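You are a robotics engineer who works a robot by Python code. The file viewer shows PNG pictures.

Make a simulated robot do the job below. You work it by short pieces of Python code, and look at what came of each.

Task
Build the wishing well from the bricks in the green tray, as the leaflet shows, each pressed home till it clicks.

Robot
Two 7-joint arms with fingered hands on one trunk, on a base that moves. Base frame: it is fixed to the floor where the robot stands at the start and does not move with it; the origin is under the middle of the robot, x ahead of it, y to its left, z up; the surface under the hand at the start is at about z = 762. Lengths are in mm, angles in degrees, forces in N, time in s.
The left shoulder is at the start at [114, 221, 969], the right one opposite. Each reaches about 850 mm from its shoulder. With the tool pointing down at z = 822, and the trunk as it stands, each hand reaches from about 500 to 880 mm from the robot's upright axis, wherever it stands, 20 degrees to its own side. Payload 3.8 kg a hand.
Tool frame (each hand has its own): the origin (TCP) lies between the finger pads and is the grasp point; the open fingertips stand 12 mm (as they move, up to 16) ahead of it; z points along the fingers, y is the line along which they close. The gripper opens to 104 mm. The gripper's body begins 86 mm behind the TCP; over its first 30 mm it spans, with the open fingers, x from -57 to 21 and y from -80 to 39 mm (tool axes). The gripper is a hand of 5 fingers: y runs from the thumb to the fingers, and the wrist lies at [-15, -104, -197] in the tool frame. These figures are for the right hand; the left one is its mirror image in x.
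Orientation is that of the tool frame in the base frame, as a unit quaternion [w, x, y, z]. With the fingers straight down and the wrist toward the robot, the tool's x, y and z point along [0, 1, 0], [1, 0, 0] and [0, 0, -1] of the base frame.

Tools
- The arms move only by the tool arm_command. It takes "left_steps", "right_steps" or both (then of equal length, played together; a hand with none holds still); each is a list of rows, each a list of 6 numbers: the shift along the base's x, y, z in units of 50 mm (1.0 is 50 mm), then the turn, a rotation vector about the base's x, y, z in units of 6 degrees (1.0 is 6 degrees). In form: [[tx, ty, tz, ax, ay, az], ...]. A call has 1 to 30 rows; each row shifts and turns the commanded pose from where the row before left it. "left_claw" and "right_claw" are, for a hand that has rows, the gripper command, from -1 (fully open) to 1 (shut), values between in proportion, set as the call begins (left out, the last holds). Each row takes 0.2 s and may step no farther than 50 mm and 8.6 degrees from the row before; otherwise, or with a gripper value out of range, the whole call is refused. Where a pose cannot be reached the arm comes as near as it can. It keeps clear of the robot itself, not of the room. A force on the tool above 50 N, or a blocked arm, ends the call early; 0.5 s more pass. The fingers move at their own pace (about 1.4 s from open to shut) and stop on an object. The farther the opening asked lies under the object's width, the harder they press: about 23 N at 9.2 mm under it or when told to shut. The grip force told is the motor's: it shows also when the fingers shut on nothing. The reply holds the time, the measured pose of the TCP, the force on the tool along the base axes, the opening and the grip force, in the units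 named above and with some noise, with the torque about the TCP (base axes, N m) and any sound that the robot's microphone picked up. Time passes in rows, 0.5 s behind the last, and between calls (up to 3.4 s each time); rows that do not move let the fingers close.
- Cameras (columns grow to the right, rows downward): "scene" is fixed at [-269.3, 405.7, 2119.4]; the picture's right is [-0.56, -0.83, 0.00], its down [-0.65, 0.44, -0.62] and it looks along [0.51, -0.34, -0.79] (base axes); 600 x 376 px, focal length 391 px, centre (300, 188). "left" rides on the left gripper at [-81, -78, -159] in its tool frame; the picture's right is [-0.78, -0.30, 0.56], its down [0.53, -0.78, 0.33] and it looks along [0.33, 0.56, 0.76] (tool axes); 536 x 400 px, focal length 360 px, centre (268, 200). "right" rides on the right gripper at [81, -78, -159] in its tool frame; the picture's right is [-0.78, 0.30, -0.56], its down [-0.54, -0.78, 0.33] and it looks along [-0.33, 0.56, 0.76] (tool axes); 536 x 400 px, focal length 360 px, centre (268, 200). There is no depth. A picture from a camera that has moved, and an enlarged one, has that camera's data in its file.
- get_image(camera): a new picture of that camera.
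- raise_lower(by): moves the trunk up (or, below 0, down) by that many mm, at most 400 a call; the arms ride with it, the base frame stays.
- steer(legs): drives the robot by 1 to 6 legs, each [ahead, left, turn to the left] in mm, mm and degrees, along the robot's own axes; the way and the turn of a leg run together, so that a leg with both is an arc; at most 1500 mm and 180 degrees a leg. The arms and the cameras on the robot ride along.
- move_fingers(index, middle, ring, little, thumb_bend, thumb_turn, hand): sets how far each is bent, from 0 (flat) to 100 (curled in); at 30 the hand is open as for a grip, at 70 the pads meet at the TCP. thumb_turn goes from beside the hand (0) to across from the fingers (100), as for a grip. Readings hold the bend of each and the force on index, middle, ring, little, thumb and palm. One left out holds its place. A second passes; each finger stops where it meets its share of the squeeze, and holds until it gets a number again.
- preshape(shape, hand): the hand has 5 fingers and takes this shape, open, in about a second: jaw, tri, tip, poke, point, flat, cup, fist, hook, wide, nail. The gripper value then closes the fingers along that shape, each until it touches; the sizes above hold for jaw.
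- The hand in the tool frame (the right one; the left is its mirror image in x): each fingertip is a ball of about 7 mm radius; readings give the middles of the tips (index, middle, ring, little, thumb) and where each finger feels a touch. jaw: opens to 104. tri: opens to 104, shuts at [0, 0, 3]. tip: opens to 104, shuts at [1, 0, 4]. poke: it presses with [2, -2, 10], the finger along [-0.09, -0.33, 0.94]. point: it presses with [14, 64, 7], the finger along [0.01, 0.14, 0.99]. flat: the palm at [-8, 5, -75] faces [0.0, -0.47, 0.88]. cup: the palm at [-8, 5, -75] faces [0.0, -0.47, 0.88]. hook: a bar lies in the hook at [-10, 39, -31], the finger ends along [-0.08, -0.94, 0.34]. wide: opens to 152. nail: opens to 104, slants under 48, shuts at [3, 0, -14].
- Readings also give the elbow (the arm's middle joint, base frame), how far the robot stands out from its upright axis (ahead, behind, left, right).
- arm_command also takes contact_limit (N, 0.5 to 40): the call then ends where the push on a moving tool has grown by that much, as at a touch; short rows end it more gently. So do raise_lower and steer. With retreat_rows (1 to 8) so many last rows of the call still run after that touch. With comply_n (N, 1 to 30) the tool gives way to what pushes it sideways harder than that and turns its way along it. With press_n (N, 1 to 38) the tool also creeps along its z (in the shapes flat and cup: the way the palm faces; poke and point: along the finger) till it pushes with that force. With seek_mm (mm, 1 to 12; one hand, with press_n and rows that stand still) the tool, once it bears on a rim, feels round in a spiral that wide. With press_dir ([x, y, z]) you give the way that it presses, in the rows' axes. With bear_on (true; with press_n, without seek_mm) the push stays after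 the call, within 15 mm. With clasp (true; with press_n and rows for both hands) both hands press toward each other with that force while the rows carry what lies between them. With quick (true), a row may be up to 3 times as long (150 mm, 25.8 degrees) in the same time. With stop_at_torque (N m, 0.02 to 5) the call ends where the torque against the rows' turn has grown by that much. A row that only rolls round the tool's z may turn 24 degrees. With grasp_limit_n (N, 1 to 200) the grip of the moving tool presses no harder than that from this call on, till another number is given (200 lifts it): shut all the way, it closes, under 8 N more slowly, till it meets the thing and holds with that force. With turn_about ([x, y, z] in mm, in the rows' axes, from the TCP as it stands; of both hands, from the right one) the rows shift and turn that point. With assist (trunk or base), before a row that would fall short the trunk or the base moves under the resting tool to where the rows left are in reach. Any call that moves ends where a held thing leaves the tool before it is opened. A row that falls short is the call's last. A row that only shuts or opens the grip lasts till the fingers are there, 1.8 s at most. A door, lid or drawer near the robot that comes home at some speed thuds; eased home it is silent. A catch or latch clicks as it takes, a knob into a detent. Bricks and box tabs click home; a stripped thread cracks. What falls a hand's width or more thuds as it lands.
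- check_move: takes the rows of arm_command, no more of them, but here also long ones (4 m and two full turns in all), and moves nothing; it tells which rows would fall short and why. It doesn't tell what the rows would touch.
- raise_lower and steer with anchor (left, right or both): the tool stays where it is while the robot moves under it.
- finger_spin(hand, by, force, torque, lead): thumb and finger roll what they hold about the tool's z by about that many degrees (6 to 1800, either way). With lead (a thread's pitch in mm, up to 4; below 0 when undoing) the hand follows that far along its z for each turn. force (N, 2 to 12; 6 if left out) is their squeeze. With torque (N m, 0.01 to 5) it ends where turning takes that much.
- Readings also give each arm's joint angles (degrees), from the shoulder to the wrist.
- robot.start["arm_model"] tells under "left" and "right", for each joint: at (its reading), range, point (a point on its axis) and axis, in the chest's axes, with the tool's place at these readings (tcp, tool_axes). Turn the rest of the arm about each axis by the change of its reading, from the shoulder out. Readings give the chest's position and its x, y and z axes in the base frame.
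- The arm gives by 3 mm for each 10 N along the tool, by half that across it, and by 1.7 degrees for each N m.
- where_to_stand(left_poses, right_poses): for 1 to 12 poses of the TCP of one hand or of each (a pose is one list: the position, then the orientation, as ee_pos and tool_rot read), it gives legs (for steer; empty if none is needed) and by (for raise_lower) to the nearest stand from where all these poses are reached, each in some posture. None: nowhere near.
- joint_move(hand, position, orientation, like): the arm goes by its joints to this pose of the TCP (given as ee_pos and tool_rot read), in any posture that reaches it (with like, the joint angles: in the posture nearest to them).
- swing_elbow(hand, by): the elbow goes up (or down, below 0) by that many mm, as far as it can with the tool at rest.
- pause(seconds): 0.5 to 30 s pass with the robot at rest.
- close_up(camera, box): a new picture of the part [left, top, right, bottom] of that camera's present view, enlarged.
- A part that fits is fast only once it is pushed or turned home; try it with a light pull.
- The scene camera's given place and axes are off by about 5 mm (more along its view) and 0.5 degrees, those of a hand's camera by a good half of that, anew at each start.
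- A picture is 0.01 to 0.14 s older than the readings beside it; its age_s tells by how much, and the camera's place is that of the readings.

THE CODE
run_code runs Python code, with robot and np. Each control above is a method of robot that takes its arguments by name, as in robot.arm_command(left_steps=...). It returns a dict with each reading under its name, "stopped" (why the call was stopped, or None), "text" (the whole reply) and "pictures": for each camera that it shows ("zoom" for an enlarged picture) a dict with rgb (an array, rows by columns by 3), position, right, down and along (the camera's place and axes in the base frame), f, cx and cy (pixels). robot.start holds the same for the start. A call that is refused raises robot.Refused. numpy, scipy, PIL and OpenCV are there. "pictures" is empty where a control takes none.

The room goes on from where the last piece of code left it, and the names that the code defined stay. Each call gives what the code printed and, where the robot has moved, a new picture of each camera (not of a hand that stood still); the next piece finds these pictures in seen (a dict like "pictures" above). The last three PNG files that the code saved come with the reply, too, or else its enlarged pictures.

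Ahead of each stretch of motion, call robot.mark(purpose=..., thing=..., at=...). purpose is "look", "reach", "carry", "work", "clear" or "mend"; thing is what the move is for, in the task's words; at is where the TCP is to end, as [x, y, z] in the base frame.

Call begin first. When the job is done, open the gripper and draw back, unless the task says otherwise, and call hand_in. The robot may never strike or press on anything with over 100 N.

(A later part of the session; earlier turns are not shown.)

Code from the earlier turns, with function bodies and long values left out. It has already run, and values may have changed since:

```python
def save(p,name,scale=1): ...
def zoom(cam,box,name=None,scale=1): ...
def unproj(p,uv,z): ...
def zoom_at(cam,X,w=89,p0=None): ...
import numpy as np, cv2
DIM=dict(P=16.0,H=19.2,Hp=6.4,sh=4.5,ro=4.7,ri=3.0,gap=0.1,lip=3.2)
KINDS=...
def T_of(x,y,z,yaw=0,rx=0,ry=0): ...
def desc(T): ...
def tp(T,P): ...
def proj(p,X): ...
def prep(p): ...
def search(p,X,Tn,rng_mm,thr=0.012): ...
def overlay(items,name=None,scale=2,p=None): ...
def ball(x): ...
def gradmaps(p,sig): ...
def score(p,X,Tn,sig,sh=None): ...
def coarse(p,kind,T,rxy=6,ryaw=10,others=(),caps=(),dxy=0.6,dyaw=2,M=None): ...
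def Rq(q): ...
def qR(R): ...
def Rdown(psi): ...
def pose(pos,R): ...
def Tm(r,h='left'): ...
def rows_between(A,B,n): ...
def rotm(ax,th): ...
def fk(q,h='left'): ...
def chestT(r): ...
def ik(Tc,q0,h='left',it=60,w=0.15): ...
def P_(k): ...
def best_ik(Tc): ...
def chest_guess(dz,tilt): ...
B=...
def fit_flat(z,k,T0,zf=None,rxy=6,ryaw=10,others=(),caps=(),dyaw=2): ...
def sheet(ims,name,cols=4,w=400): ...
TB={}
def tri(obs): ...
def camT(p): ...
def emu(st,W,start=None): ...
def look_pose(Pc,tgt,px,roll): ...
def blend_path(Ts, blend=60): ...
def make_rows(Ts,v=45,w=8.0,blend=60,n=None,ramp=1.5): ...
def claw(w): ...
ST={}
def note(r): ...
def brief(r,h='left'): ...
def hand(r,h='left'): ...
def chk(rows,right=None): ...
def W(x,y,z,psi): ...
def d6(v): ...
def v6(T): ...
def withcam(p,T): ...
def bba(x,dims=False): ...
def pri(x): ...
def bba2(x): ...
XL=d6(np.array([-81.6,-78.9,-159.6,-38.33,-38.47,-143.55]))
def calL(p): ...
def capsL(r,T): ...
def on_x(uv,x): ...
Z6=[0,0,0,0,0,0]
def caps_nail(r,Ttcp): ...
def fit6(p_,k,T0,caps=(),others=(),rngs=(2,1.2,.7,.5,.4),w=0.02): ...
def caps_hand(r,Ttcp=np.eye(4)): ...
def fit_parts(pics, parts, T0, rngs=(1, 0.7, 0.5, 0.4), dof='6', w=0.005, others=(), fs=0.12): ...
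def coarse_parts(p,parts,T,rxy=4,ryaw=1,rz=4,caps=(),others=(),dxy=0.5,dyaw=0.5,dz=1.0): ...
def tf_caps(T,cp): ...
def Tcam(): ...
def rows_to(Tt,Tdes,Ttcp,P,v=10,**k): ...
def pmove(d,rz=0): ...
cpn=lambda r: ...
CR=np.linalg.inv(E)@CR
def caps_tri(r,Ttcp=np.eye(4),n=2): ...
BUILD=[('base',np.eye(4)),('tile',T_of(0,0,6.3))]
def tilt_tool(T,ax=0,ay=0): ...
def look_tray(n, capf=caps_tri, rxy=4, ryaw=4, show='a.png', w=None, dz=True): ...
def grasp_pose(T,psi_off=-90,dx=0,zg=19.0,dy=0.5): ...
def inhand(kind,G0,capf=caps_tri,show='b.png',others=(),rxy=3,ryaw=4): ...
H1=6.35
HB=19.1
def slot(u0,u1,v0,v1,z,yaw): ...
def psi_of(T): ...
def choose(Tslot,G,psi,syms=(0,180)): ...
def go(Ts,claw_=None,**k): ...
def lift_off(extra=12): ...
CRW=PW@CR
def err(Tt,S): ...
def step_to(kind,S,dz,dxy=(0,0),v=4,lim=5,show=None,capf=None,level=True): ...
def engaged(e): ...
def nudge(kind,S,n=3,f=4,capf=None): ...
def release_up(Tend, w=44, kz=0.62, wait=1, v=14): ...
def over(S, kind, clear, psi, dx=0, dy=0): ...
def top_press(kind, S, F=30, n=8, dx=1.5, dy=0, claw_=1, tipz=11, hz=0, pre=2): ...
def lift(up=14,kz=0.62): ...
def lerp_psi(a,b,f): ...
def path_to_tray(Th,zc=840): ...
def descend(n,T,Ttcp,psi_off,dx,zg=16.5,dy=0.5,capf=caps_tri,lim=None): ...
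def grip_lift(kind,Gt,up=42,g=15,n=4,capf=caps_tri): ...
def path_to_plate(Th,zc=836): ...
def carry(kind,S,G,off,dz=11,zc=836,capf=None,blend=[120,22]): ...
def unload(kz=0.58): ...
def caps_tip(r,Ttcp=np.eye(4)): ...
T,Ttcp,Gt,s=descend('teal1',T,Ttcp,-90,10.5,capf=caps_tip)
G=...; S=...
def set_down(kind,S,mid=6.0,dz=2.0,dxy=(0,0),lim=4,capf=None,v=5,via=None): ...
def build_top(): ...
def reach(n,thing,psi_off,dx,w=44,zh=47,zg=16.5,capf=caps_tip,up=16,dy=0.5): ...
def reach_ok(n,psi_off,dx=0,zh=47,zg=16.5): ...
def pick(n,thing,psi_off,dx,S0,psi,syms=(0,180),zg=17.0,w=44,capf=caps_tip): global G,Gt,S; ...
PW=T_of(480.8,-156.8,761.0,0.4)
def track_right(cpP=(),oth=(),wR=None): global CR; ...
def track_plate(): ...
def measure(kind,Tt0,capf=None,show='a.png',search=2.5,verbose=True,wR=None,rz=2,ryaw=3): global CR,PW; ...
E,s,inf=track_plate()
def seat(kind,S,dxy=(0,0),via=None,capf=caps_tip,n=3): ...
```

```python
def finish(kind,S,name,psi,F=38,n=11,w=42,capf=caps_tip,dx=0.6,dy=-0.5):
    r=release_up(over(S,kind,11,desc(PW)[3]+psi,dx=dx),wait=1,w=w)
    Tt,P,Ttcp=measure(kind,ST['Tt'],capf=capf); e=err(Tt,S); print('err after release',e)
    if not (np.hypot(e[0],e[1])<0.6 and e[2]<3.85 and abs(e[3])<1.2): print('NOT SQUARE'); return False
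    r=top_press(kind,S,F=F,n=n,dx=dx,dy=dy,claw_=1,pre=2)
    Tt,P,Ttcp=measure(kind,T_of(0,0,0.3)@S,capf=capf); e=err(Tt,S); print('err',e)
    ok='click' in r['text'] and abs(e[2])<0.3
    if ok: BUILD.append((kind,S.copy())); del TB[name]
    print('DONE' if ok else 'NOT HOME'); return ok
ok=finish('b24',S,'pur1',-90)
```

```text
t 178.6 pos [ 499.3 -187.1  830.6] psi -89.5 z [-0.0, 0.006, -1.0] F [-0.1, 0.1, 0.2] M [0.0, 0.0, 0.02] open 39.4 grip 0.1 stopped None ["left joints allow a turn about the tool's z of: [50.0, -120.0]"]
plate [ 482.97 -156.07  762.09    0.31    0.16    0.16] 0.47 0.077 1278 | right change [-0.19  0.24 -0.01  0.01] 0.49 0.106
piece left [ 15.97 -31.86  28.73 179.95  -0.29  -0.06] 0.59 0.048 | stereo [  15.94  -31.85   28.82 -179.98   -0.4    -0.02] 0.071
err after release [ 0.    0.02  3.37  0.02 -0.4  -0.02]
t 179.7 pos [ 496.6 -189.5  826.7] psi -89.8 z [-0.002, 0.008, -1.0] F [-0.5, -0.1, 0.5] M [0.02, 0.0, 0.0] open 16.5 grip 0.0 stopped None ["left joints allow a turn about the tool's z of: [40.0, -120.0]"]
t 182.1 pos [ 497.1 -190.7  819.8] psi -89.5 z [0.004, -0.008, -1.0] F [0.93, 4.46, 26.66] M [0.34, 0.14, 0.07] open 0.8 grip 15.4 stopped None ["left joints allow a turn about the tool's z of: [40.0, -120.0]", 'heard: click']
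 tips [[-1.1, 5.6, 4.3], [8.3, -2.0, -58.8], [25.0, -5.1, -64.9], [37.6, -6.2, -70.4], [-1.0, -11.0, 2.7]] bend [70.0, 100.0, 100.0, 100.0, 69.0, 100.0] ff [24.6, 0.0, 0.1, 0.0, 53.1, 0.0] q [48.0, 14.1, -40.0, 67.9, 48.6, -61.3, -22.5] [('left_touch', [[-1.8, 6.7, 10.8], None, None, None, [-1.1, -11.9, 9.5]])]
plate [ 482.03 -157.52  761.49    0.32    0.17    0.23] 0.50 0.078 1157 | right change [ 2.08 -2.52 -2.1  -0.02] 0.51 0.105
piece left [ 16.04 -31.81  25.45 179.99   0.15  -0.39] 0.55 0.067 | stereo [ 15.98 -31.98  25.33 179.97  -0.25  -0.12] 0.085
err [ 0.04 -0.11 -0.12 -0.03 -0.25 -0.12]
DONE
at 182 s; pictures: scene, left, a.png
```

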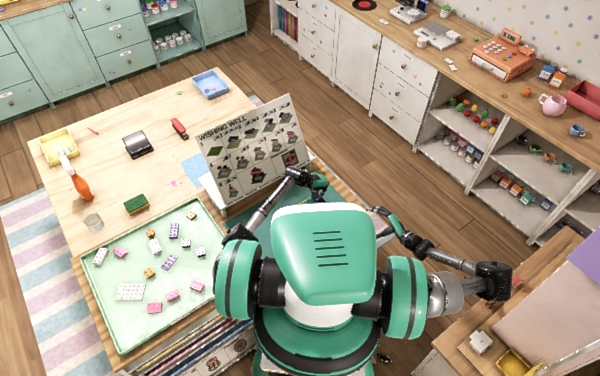

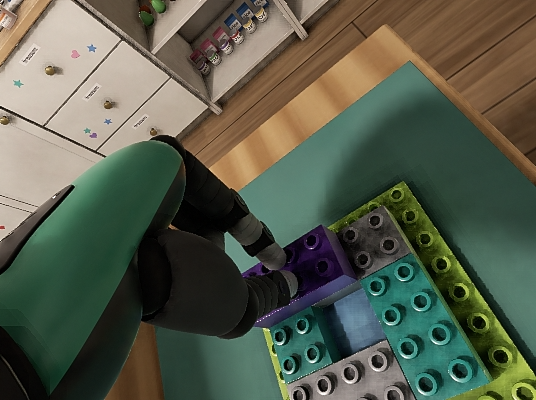

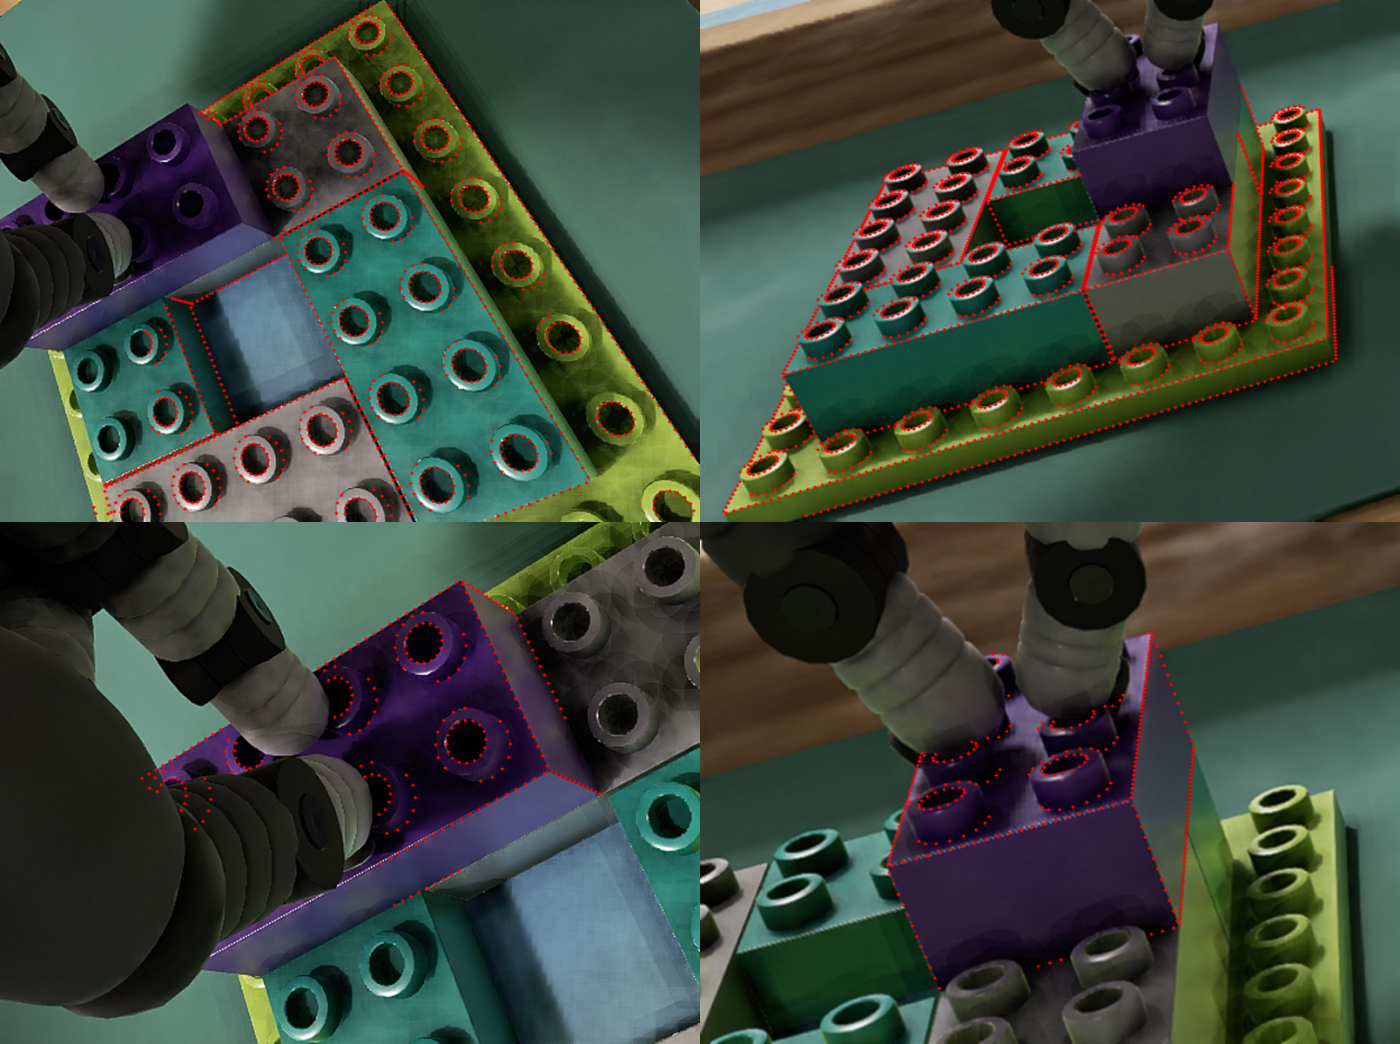

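```python
def top_press(kind,S,F=38,n=11,dx=0.6,dy=0,claw_=1,tipz=11,hz=0,pre=3):
    Tt,P,Ttcp=ST['Tt'],ST['P'],ST['Ttcp']; Pw=Ttcp@P
    c=tp(Pw@Tt,[0,0,DIM[KINDS[kind][2]]+4.2+hz]); T1=Ttcp.copy(); T1[:3,3]=c+[0,0,tipz+2]+Ttcp[:3,:3]@np.array([-dx,-dy,0]); T0=T1.copy(); T0[2,3]=Ttcp[2,3]
    rows=make_rows([Ttcp,T0],n=pre,v=10,ramp=1)+make_rows([T0,T1],v=6,ramp=1)
    r=note(robot.arm_command(left_steps=rows,left_claw=claw_,grasp_limit_n=200)); brief(r)
    r=note(robot.arm_command(left_steps=[Z6]*n,press_n=F,press_dir=[0,0,-1])); brief(r); hand(r)
    return r
def finish(kind,S,name,psi,F=38,n=11,w=42,capf=caps_tip,dx=0.6,dy=-0.5):
    r=release_up(over(S,kind,11,desc(PW)[3]+psi,dx=dx),wait=1,w=w)
    Tt,P,Ttcp=measure(kind,ST['Tt'],capf=capf); e=err(Tt,S); print('err after release',e)
    if not (np.hypot(e[0],e[1])<0.6 and e[2]<3.85 and abs(e[3])<1.2): print('NOT SQUARE'); return False
    r=top_press(kind,S,F=F,n=n,dx=dx,dy=dy,claw_=1)
    Tt,P,Ttcp=measure(kind,T_of(0,0,0.3)@S,capf=capf); e=err(Tt,S); print('err',e)
    ok='click' in r['text'] and abs(e[2])<0.35
    if ok: BUILD.append((kind,S.copy())); del TB[name]
    print('DONE' if ok else 'NOT HOME'); return ok
PW=T_of(481.8,-157.0,761.3,0.35)
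ok=pick('wh1','white 2x4 brick',-90,4,slot(1,4,5,6,H1+HB,90),0)
```

```text
t 183.1 pos [ 497.5 -184.   838. ] psi -89.8 z [-0.0, 0.004, -1.0] F [0.0, -0.5, -0.5] M [-0.04, -0.03, 0.03] open 0.0 grip 14.9 stopped None ["left joints allow a turn about the tool's z of: [50.0, -130.0]"]
t 187.0 pos [675.1 462.9 811.9] psi -90.9 z [0.002, -0.002, -1.0] F [0.4, -0.6, -0.8] M [-0.02, 0.0, -0.02] open 42.9 grip 0.1 stopped None ["left joints allow a turn about the tool's z of: [20.0, -250.0]"]
plate change [ 1.74 -4.96  1.76 -2.15 -0.06 -0.42] 0.218
wh1 [679.38 465.13 764.43  -0.78] moved [ 1.1   0.45 -1.47  0.02] score 0.533 0.054 358 in tool [ 2.79 -1.79 46.37]
t 188.2 pos [673.2 464.6 780.5] psi -90.5 z [0.002, 0.002, -1.0] F [0.2, -0.7, 0.4] M [0.02, -0.03, 0.0] open 42.9 grip 0.0 stopped None ["left joints allow a turn about the tool's z of: [10.0, -60.0]"]
wh1 [678.58 463.52 765.27  -0.49] moved [-0.8  -1.61  0.85  0.29] score 0.501 0.065 279 in tool [ 5.45 -1.09 16.26]
t 189.9 pos [673.5 464.7 780.2] psi -90.5 z [0.002, 0.002, -1.0] F [-0.29, -0.01, 0.09] M [0.0, -0.01, 0.01] open 26.0 grip 15.3 stopped None ["left joints allow a turn about the tool's z of: [10.0, -60.0]"]
 tips [[-0.2, 18.6, 4.0], [7.6, -3.9, -55.0], [25.9, -8.0, -63.6], [36.7, -7.8, -67.9], [-0.2, -22.0, 3.5]] bend [60.0, 98.0, 100.0, 100.0, 59.0, 100.0] ff [14.4, 0.0, 0.0, 0.0, 14.4, 0.1] q [4.9, 64.2, 8.3, 40.1, 103.9, -83.4, -106.0] [('left_touch', [[0.1, 15.6, 4.1], None, None, None, [0.3, -16.6, 2.9]])]
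t 190.9 pos [673.5 464.  823.3] psi -90.5 z [0.002, 0.002, -1.0] F [-0.1, -0.2, -0.1] M [-0.01, -0.03, 0.01] open 25.0 grip 14.7 stopped None ["left joints allow a turn about the tool's z of: [20.0, -260.0]"]
 tips [[-0.2, 18.6, 4.0], [7.9, -1.4, -59.3], [25.0, -4.4, -66.4], [36.4, -5.3, -71.1], [-0.2, -22.0, 3.5]] bend [60.0, 100.0, 100.0, 100.0, 59.0, 100.0] ff [14.5, 0.1, 0.0, 0.0, 14.4, 0.1] q [-6.0, 67.7, 17.3, 48.6, 107.0, -84.5, -100.5] [('left_touch', [[0.4, 14.7, 4.2], None, None, None, [0.8, -17.4, 3.4]])]
in hand [  5.6    0.73 -16.12  -0.48   0.1    0.51] score 0.527 0.056 270 [0.14 0.14 0.23 0.2  0.22 0.14]
place at [ 514.36 -146.6   802.82] 0.827794923124596 [ 0.    0.01 -1.  ]
at 191 s; pictures: scene, left, a.png, b.png
```

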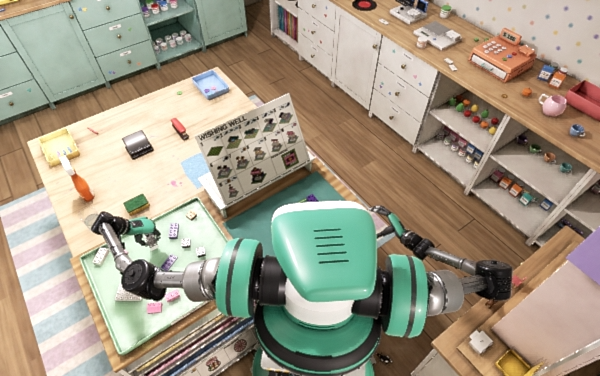

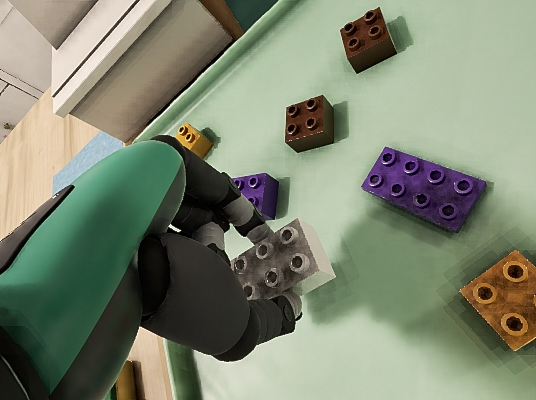

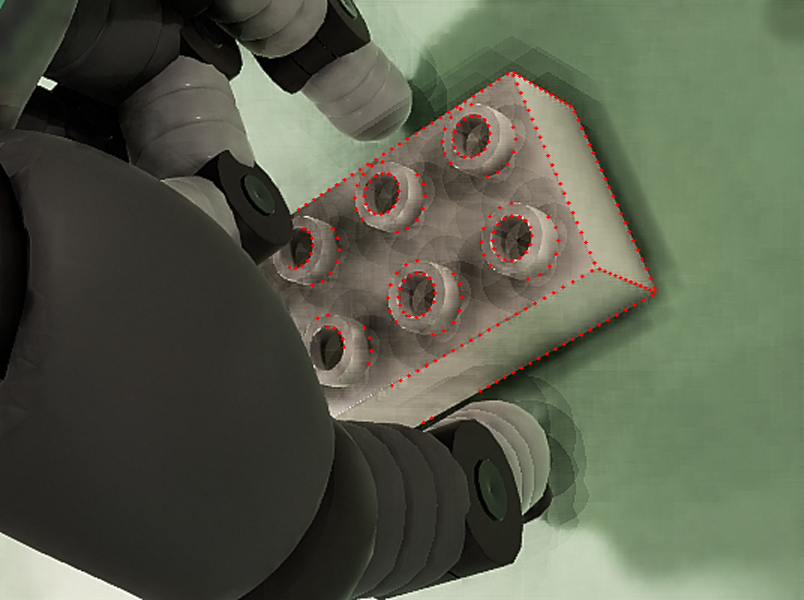

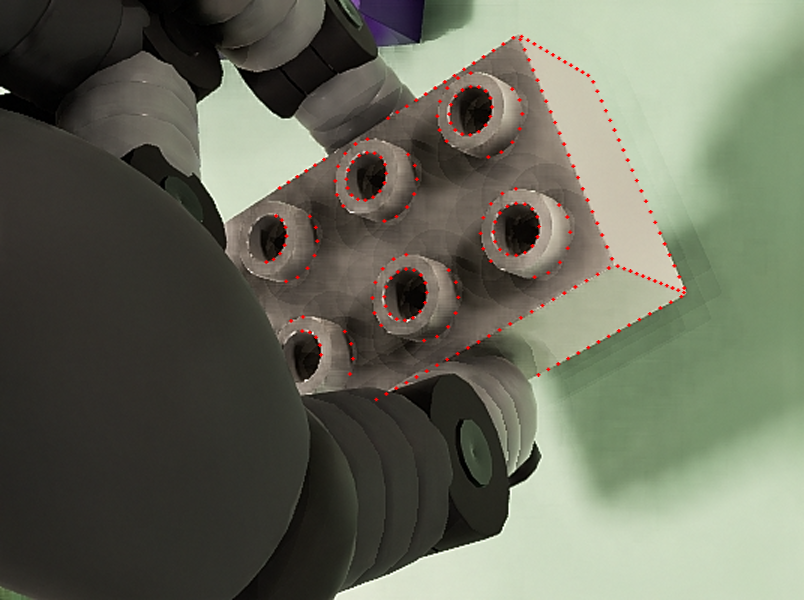

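```python
def refind(rxy=24,ryaw=12):
    global CR
    hmax=max(A[2,3]+DIM[KINDS[k][2]] for k,A in BUILD)
    pR=withcam(robot.get_image(camera='right')['pictures']['right'],CR); zq=withcam(zoom_at('right',[0,0,hmax*0.42],w=230,p0=pR),CR)
    E1,s1=coarse_parts(zq,BUILD,np.eye(4),rxy,ryaw,0,dxy=1.0,dyaw=1.5); E1,s1=coarse_parts(zq,BUILD,E1,3.5,1.5,4.5,dxy=0.7,dz=1.5)
    E,inf=fit_parts([(zq,())],BUILD,E1,w=0.02); overlay(inf['items'],'a.png',2); return E,s1,inf
E,s,inf=refind(); print(desc(E),s,inf['rms'])
save(robot.get_image(camera='right')['pictures']['right'],'b.png',2)
```

```text
[-1.57 14.67  0.76 -0.26 -0.2   0.22] 0.204 0.137
at 191 s; pictures: a.png, b.png
```

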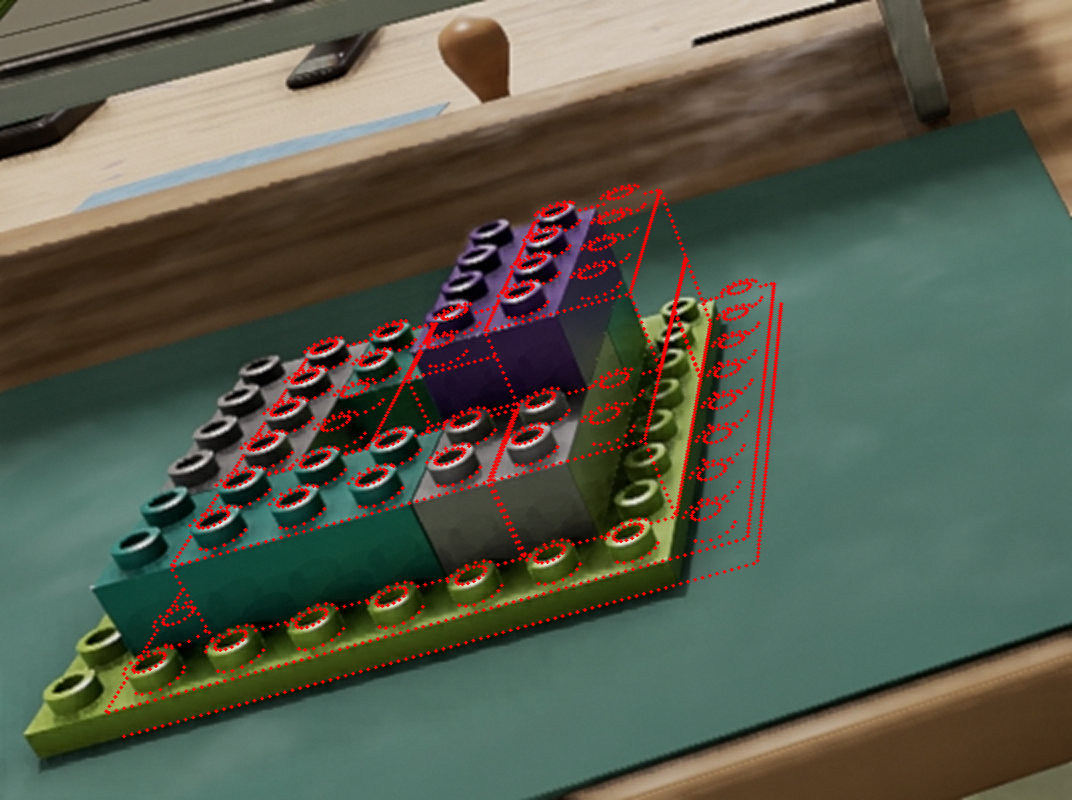

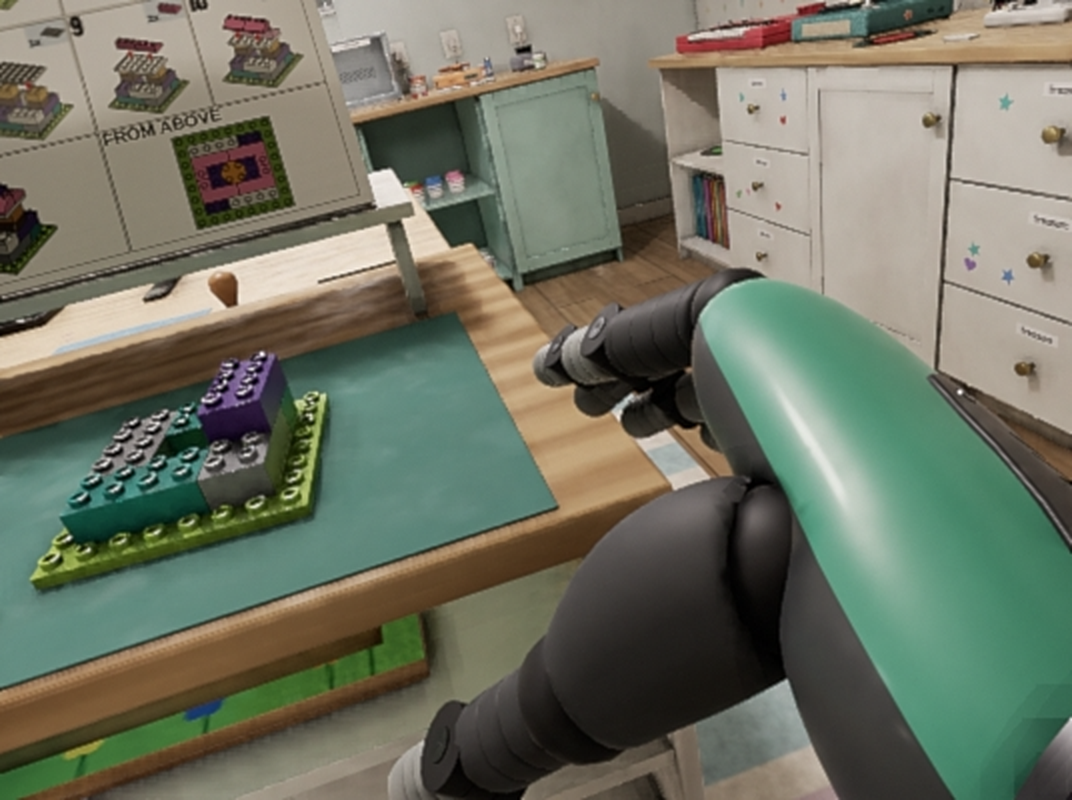

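```python
CR=np.linalg.inv(E@T_of(0,15.94,0))@CR
E2,s,inf=track_plate(); print(desc(E2),s,inf['rms']); overlay(inf['items'],'a.png',2)
Etot=d6(np.zeros(6))
pR=robot.get_image(camera='right')['pictures']['right']; 
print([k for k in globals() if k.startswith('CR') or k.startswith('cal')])
Tr=np.eye(4); Tr[:3,3]=pR['position']; Tr[:3,:3]=np.array([pR['right'],pR['down'],pR['along']]).T
print('by nominal camera',desc(Tr@np.linalg.inv(CR)))
if 'CRW' in globals(): print('by CRW',desc(CRW@np.linalg.inv(CR)))
```

```text
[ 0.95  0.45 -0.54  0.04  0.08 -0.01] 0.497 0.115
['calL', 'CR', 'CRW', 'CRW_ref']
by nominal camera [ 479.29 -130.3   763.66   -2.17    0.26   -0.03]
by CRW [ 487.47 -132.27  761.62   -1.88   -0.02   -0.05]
at 191 s; pictures: a.png
```

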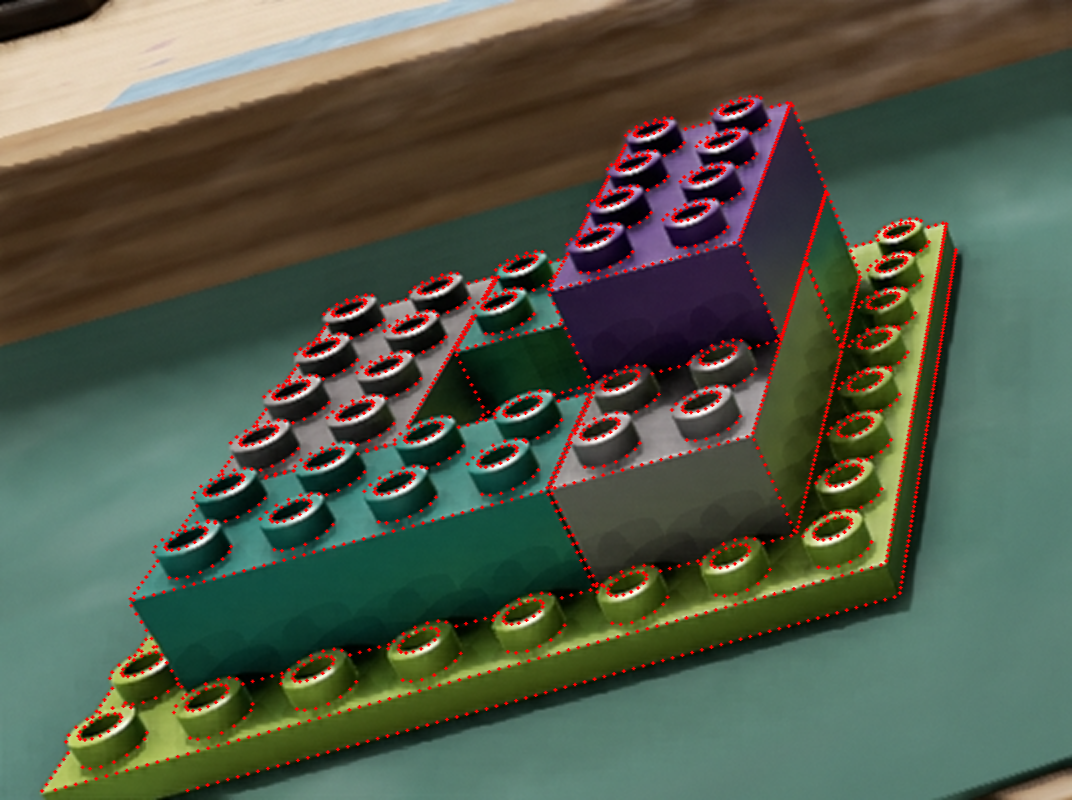

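```python
PW=T_of(486.5,-133,761.3,-1.95)
ST['dest']=[float(x) for x in (PW@S@np.linalg.inv(G))[:3,3]]
robot.mark(purpose='carry',thing=ST['thing'],at=ST['dest'])
e=carry('b24',S,G,(0,7),dz=11,zc=846,blend=[120,22])
CRW=PW@CR
```

```text
t 194.5 pos [ 518.4 -117.1  815.2] psi -1.6 z [0.0, 0.008, -1.0] F [0.6, 0.2, -0.4] M [0.0, 0.02, 0.04] open 25.0 grip 14.8 stopped None ["left joints allow a turn about the tool's z of: [150.0, -70.0]"]
plate [ 487.05 -131.64  761.09   -2.18   -0.13   -0.01] 0.47 0.088 1215 | right change [-0.17 -0.04  0.36  0.02] 0.46 0.112
piece left [31.67 21.67 37.99 90.99 -0.39  0.53] 0.55 0.063 | stereo [31.65 21.67 38.01 91.02 -0.4   0.5 ] 0.072
err [-0.22  5.73 12.56  1.02 -0.4   0.5 ] True
at 194 s; pictures: scene, left, a.png
```

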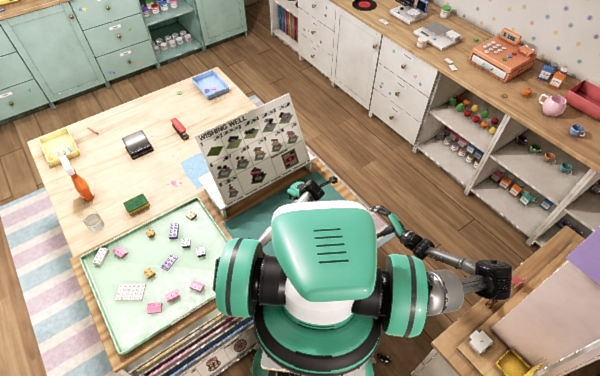

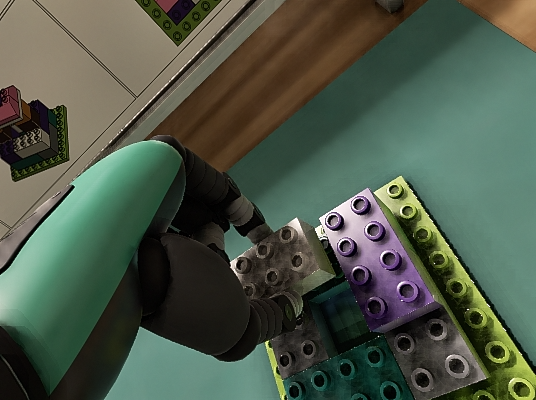

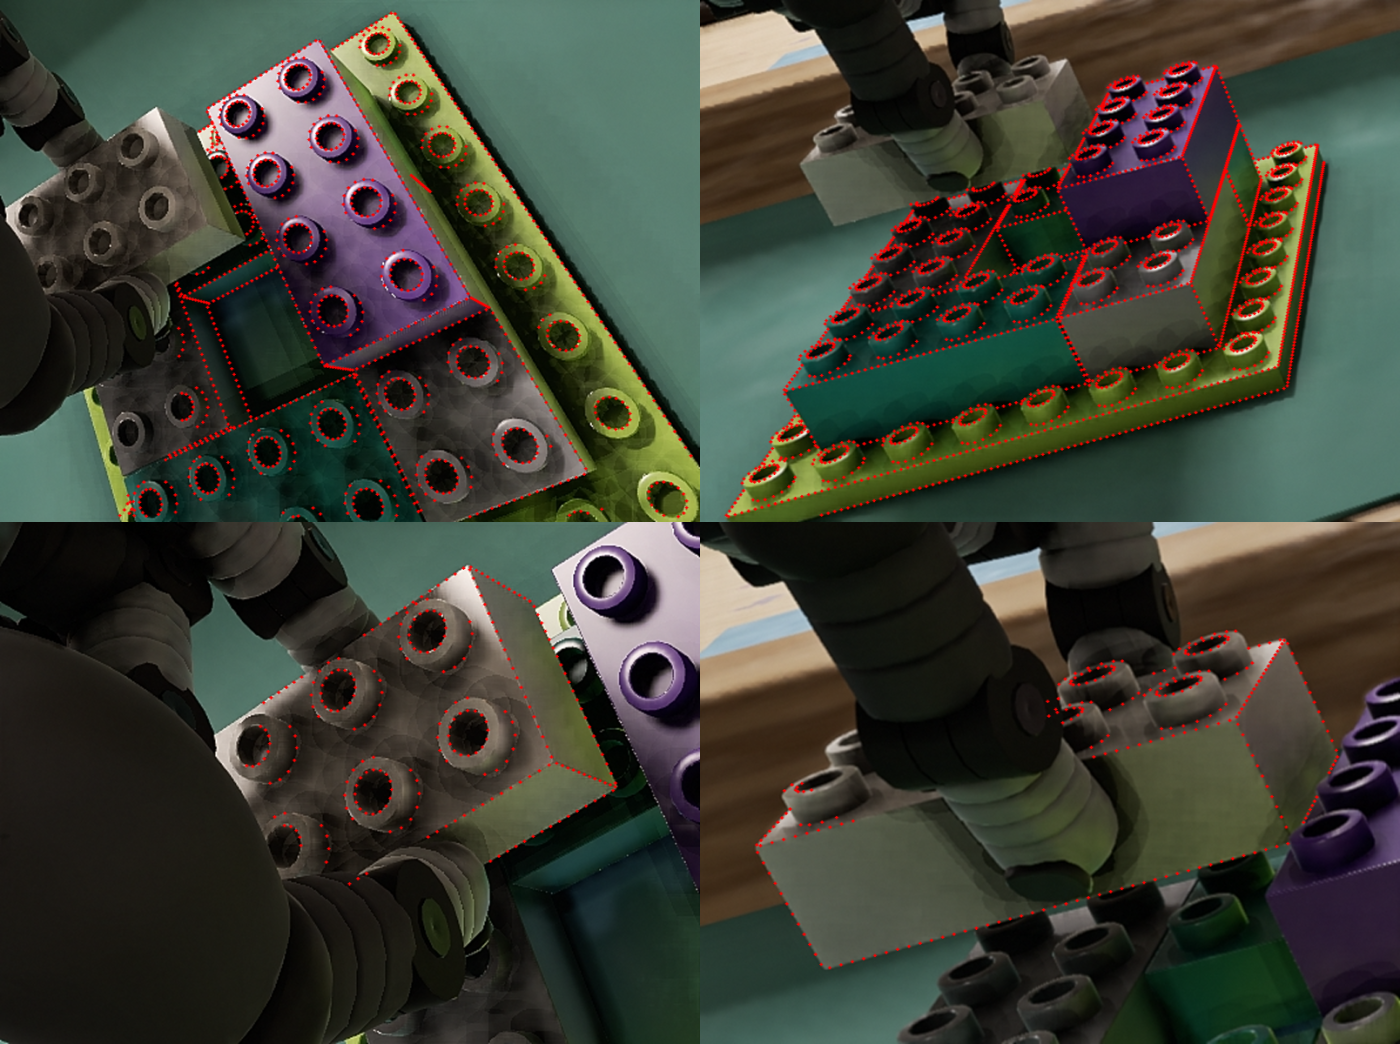

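```python
e=seat('b24',S,dxy=(0,0.2))
if engaged(e) and ST['ok']: ok=finish('b24',S,'wh1',0)
```

```text
t 196.3 pos [ 518.7 -122.9  806.8] psi -2.7 z [0.013, 0.01, -1.0] F [0.7, -0.3, 1.7] M [0.02, 0.03, 0.01] open 25.1 grip 14.9 stopped stopped in row 4 (left hand): the force on the tool changed by as much as was asked; the commanded pose now lies on the row's line, as far along as the tool got ["left joints allow a turn about the tool's z of: [150.0, -60.0]", "stopped in row 4 (left hand): the force on the tool changed by as much as was asked; the commanded pose now lies on the row's line, as far along as the tool got"]
plate [ 485.35 -132.59  760.38   -1.79   -0.17    0.02] 0.48 0.089 1177 | right change [-0.11  0.21 -0.15  0.15] 0.47 0.111
piece left [31.84 15.98 28.89 90.01  0.31 -0.03] 0.47 0.063 | stereo [31.92 15.95 28.77 89.96  0.15 -0.09] 0.07
err [ 0.05  0.01  3.32 -0.04  0.15 -0.09] True
engaged True
 tips [[-0.2, 18.6, 4.0], [7.9, -1.4, -59.3], [25.0, -4.4, -66.4], [36.4, -5.3, -71.1], [-0.7, -21.4, 2.7]] bend [60.0, 100.0, 100.0, 100.0, 59.0, 100.0] ff [15.0, 0.0, 0.0, 0.1, 14.9, 0.0] q [38.2, 8.1, -40.7, 80.2, -9.6, -91.0, 72.2] [('left_touch', [[0.1, 15.0, 4.8], None, None, None, [0.1, -16.2, 3.4]])]
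t 197.5 pos [ 519.4 -116.5  831.2] psi -1.9 z [-0.001, 0.004, -1.0] F [0.5, -0.4, 0.0] M [-0.01, -0.02, -0.02] open 40.4 grip 0.0 stopped None ["left joints allow a turn about the tool's z of: [160.0, -70.0]"]
plate [ 485.41 -133.06  761.22   -1.86   -0.16    0.04] 0.48 0.090 1243 | right change [ 0.04  0.36 -0.09  0.05] 0.47 0.110
piece left [31.77 15.83 29.01 89.96  0.13 -0.05] 0.52 0.057 | stereo [31.87 15.93 28.81 89.98  0.17 -0.1 ] 0.068
err after release [-0.   -0.01  3.36 -0.02  0.17 -0.1 ]
t 200.0 pos [ 519.2 -117.6  825.3] psi -1.9 z [-0.001, 0.004, -1.0] F [0.3, 0.6, -1.0] M [-0.02, -0.01, -0.02] open 0.3 grip 23.0 stopped None ["left joints allow a turn about the tool's z of: [160.0, -70.0]"]
t 202.7 pos [ 518.5 -119.   815.9] psi -1.8 z [0.014, -0.012, -1.0] F [-1.15, 1.53, 27.94] M [0.15, 0.04, 0.19] open 0.3 grip 16.0 stopped None ["left joints allow a turn about the tool's z of: [150.0, -60.0]", 'heard: click']
 tips [[-4.0, -7.7, 0.1], [9.4, -2.7, -54.6], [24.6, -6.1, -62.7], [36.5, -6.3, -67.4], [6.7, 1.4, -0.9]] bend [73.0, 98.0, 99.0, 100.0, 74.0, 100.0] ff [31.0, 0.0, 0.0, 0.0, 36.5, 0.0] q [37.8, 8.0, -39.2, 81.4, -10.0, -91.6, 72.2] [('left_touch', [[-2.9, -6.0, 4.3], None, None, None, [9.3, 1.0, 4.1]])]
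plate [ 485.65 -132.8   761.58   -1.96   -0.16    0.06] 0.47 0.089 1146 | right change [ 0.92 -1.03 -2.03 -0.08] 0.48 0.112
piece left [32.06 16.04 25.18 89.87  0.14 -0.08] 0.53 0.054 | stereo [31.88 15.95 25.39 89.89  0.1   0.11] 0.067
err [ 0.01  0.01 -0.06 -0.11  0.1   0.11]
DONE
at 203 s; pictures: scene, left, a.png
```

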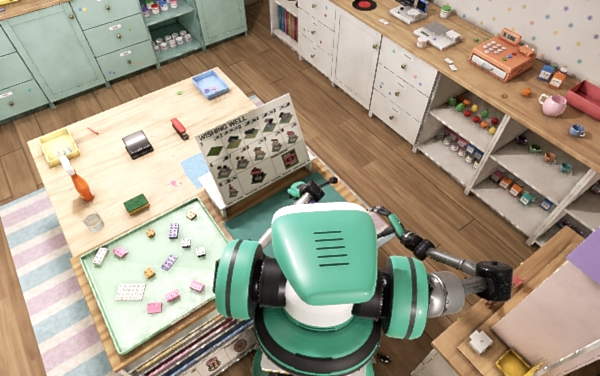

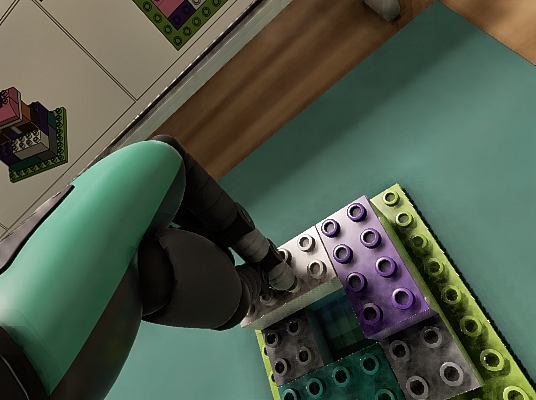

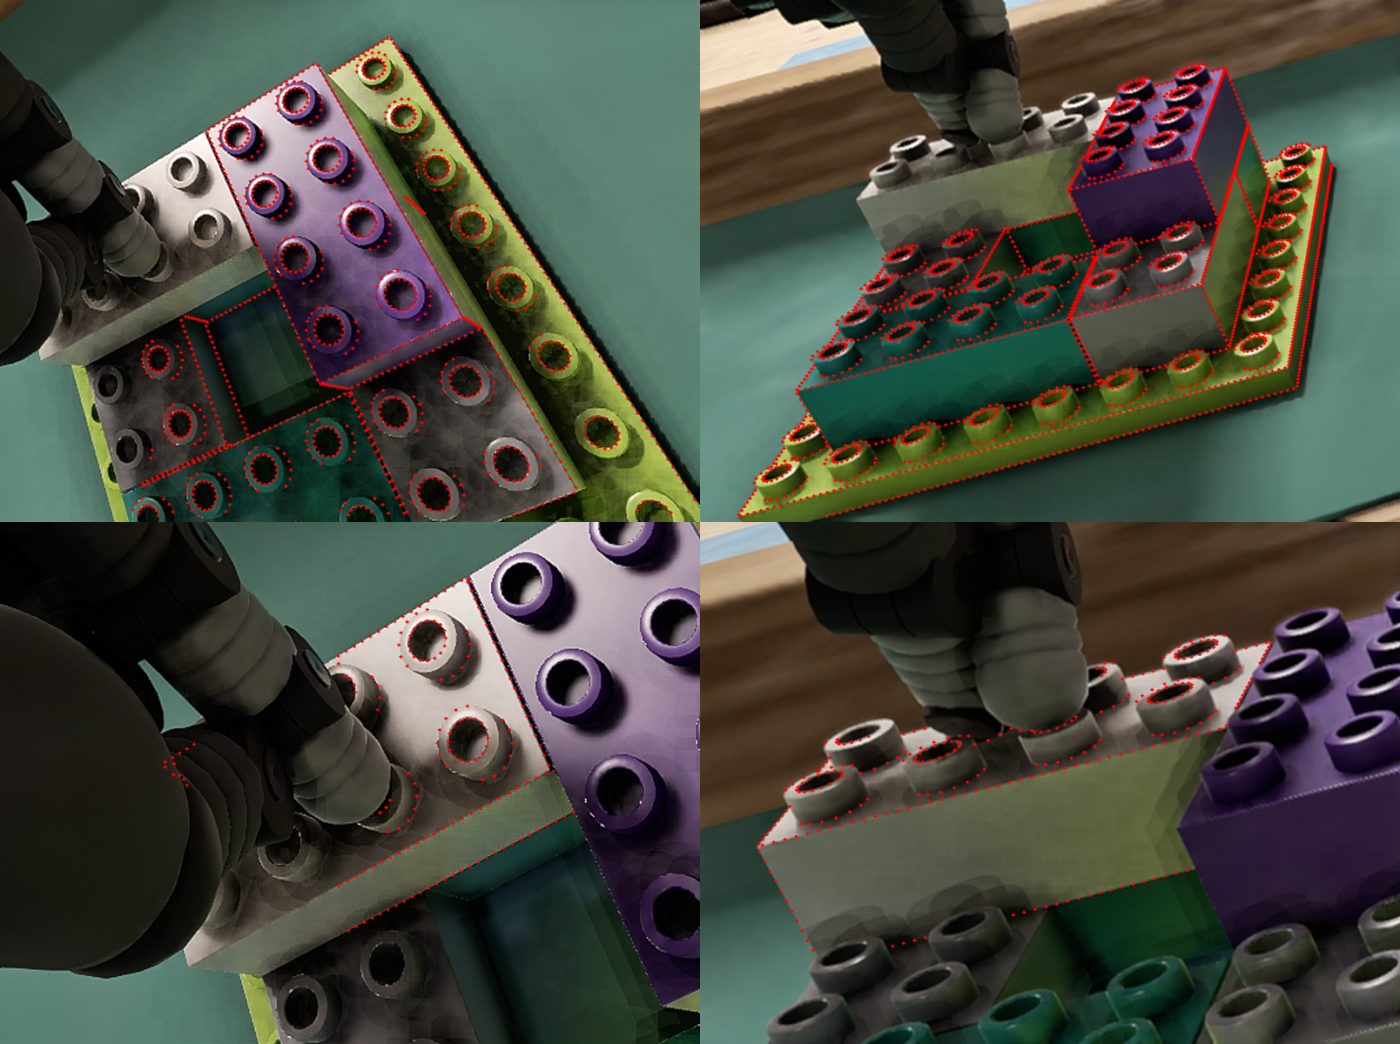

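```python
def clear(up=16):
    global PW
    robot.mark(purpose='clear',thing=ST['thing'],at=[float(x) for x in Tm(ST['r'])[:3,3]+[0,0,up]]); r=lift(up=up); hand(r)
    cp=tf_caps(np.linalg.inv(PW)@Tcam(),caps_tip(r)); E,s,inf,_=track_right(cp); Pn=CRW@np.linalg.inv(CR); print('plate now',desc(Pn),s); overlay(inf['items'],'a.png',1.5)
    good=s>0.33 and abs(Pn[2,3]-761.1)<1.8 and np.hypot(*desc(Pn)[4:])<1.2
    if good: PW=T_of(*desc(Pn)[:4])
    return good
print(clear())
```

```text
t 203.6 pos [ 517.4 -115.5  838.2] psi -1.6 z [-0.001, -0.001, -1.0] F [0.5, 0.2, -0.8] M [-0.01, 0.02, 0.03] open 0.3 grip 20.8 stopped None ["left joints allow a turn about the tool's z of: [160.0, -70.0]"]
 tips [[-4.6, -10.0, -1.7], [9.2, -3.0, -52.9], [25.0, -6.9, -58.1], [36.8, -8.0, -64.9], [6.6, 4.9, -0.4]] bend [75.0, 96.0, 98.0, 99.0, 71.0, 100.0] ff [0.0, 0.0, 0.0, 0.0, 0.1, 0.0] q [38.0, 8.5, -38.1, 85.6, -9.3, -95.8, 70.2] []
plate now [ 485.32 -130.35  760.55   -3.34    0.      0.04] 0.448
True
at 204 s; pictures: scene, left, a.png
```

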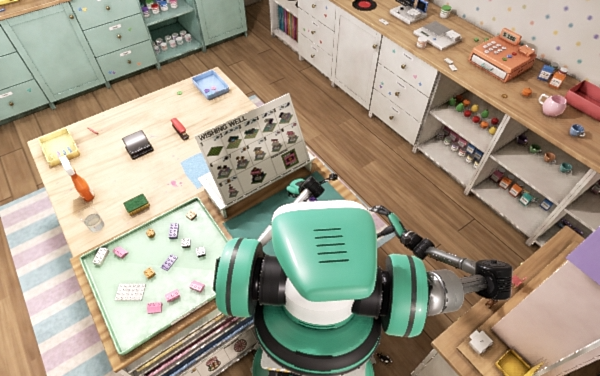

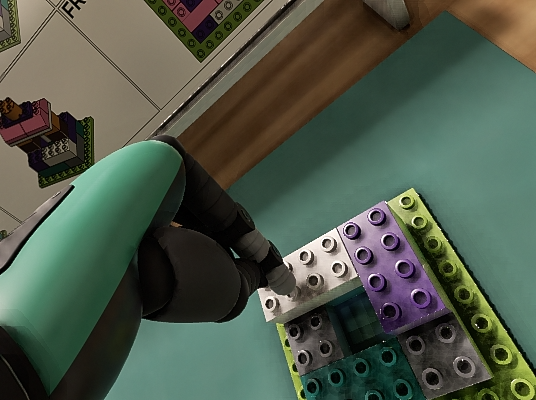

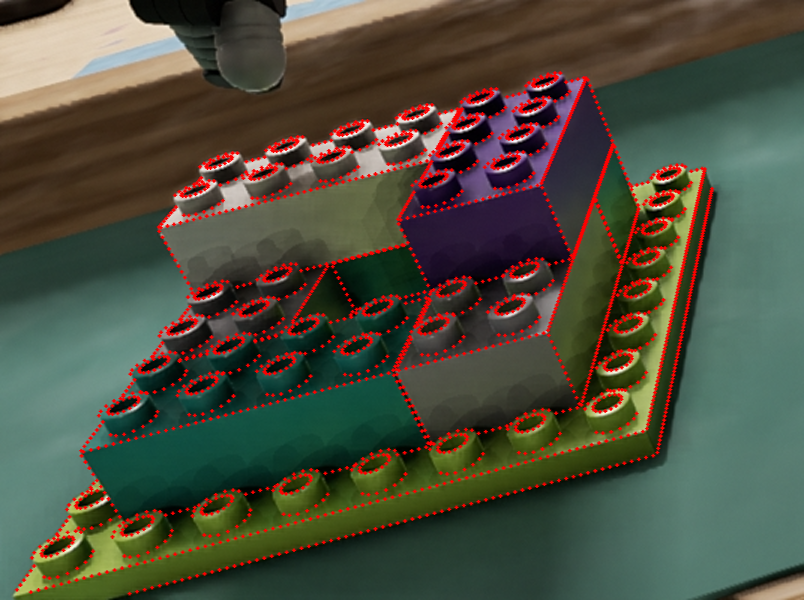

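```python
T=Tm(ST['r']); psi=-2.0
c=tp(PW,[0,67,0]); P1=W(c[0],c[1]+2,834,psi); P2=W(c[0],c[1],761+26.5,psi); P3=W(c[0]-4,c[1]-62,761+26.5,psi)
robot.mark(purpose='mend',thing='base plate',at=[float(x) for x in P3[:3,3]])
r=go([T,P1,P2],claw_=claw(44),v=25,blend=18,grasp_limit_n=15); hand(r)
if r['stopped'] is None and np.linalg.norm(r['left_ft_force'])<3:
    T=Tm(r); r=note(robot.arm_command(left_steps=make_rows([T,P3],v=9,ramp=1.5))); brief(r)
    dP=T_of(-4,-52,0); PWg=dP@PW; CR=np.linalg.inv(PWg)@CRW
    E,s,inf=refind(10,9); CR=np.linalg.inv(E)@CR; Pn=CRW@np.linalg.inv(CR); print('plate now',desc(Pn),s,inf['rms'])
```

```text
t 205.4 pos [488.6 -64.2 786.2] psi -2.3 z [0.0, 0.008, -1.0] F [-0.2, -0.3, -0.2] M [-0.02, -0.01, -0.01] open 42.4 grip 0.1 stopped None ["left joints allow a turn about the tool's z of: [200.0, -70.0]"]
 tips [[0.8, 29.0, 3.9], [8.7, -4.4, -47.7], [25.2, -7.2, -54.5], [36.2, -8.0, -62.5], [-0.1, -31.0, 3.1]] bend [53.0, 93.0, 95.0, 96.0, 54.0, 100.0] ff [0.1, 0.0, 0.0, 0.1, 0.0, 0.0] q [26.8, 15.1, -39.5, 95.3, -10.8, -93.6, 73.6] []
t 207.7 pos [ 487.2 -125.   787.2] psi -2.1 z [0.001, -0.004, -1.0] F [-0.6, 0.9, 0.0] M [-0.01, -0.04, 0.0] open 46.1 grip 0.0 stopped None ["left joints allow a turn about the tool's z of: [160.0, -70.0]"]
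plate now [ 482.99 -179.99  761.03   -4.71   -0.03   -0.02] 0.418 0.131
at 208 s; pictures: scene, left, a.png
```

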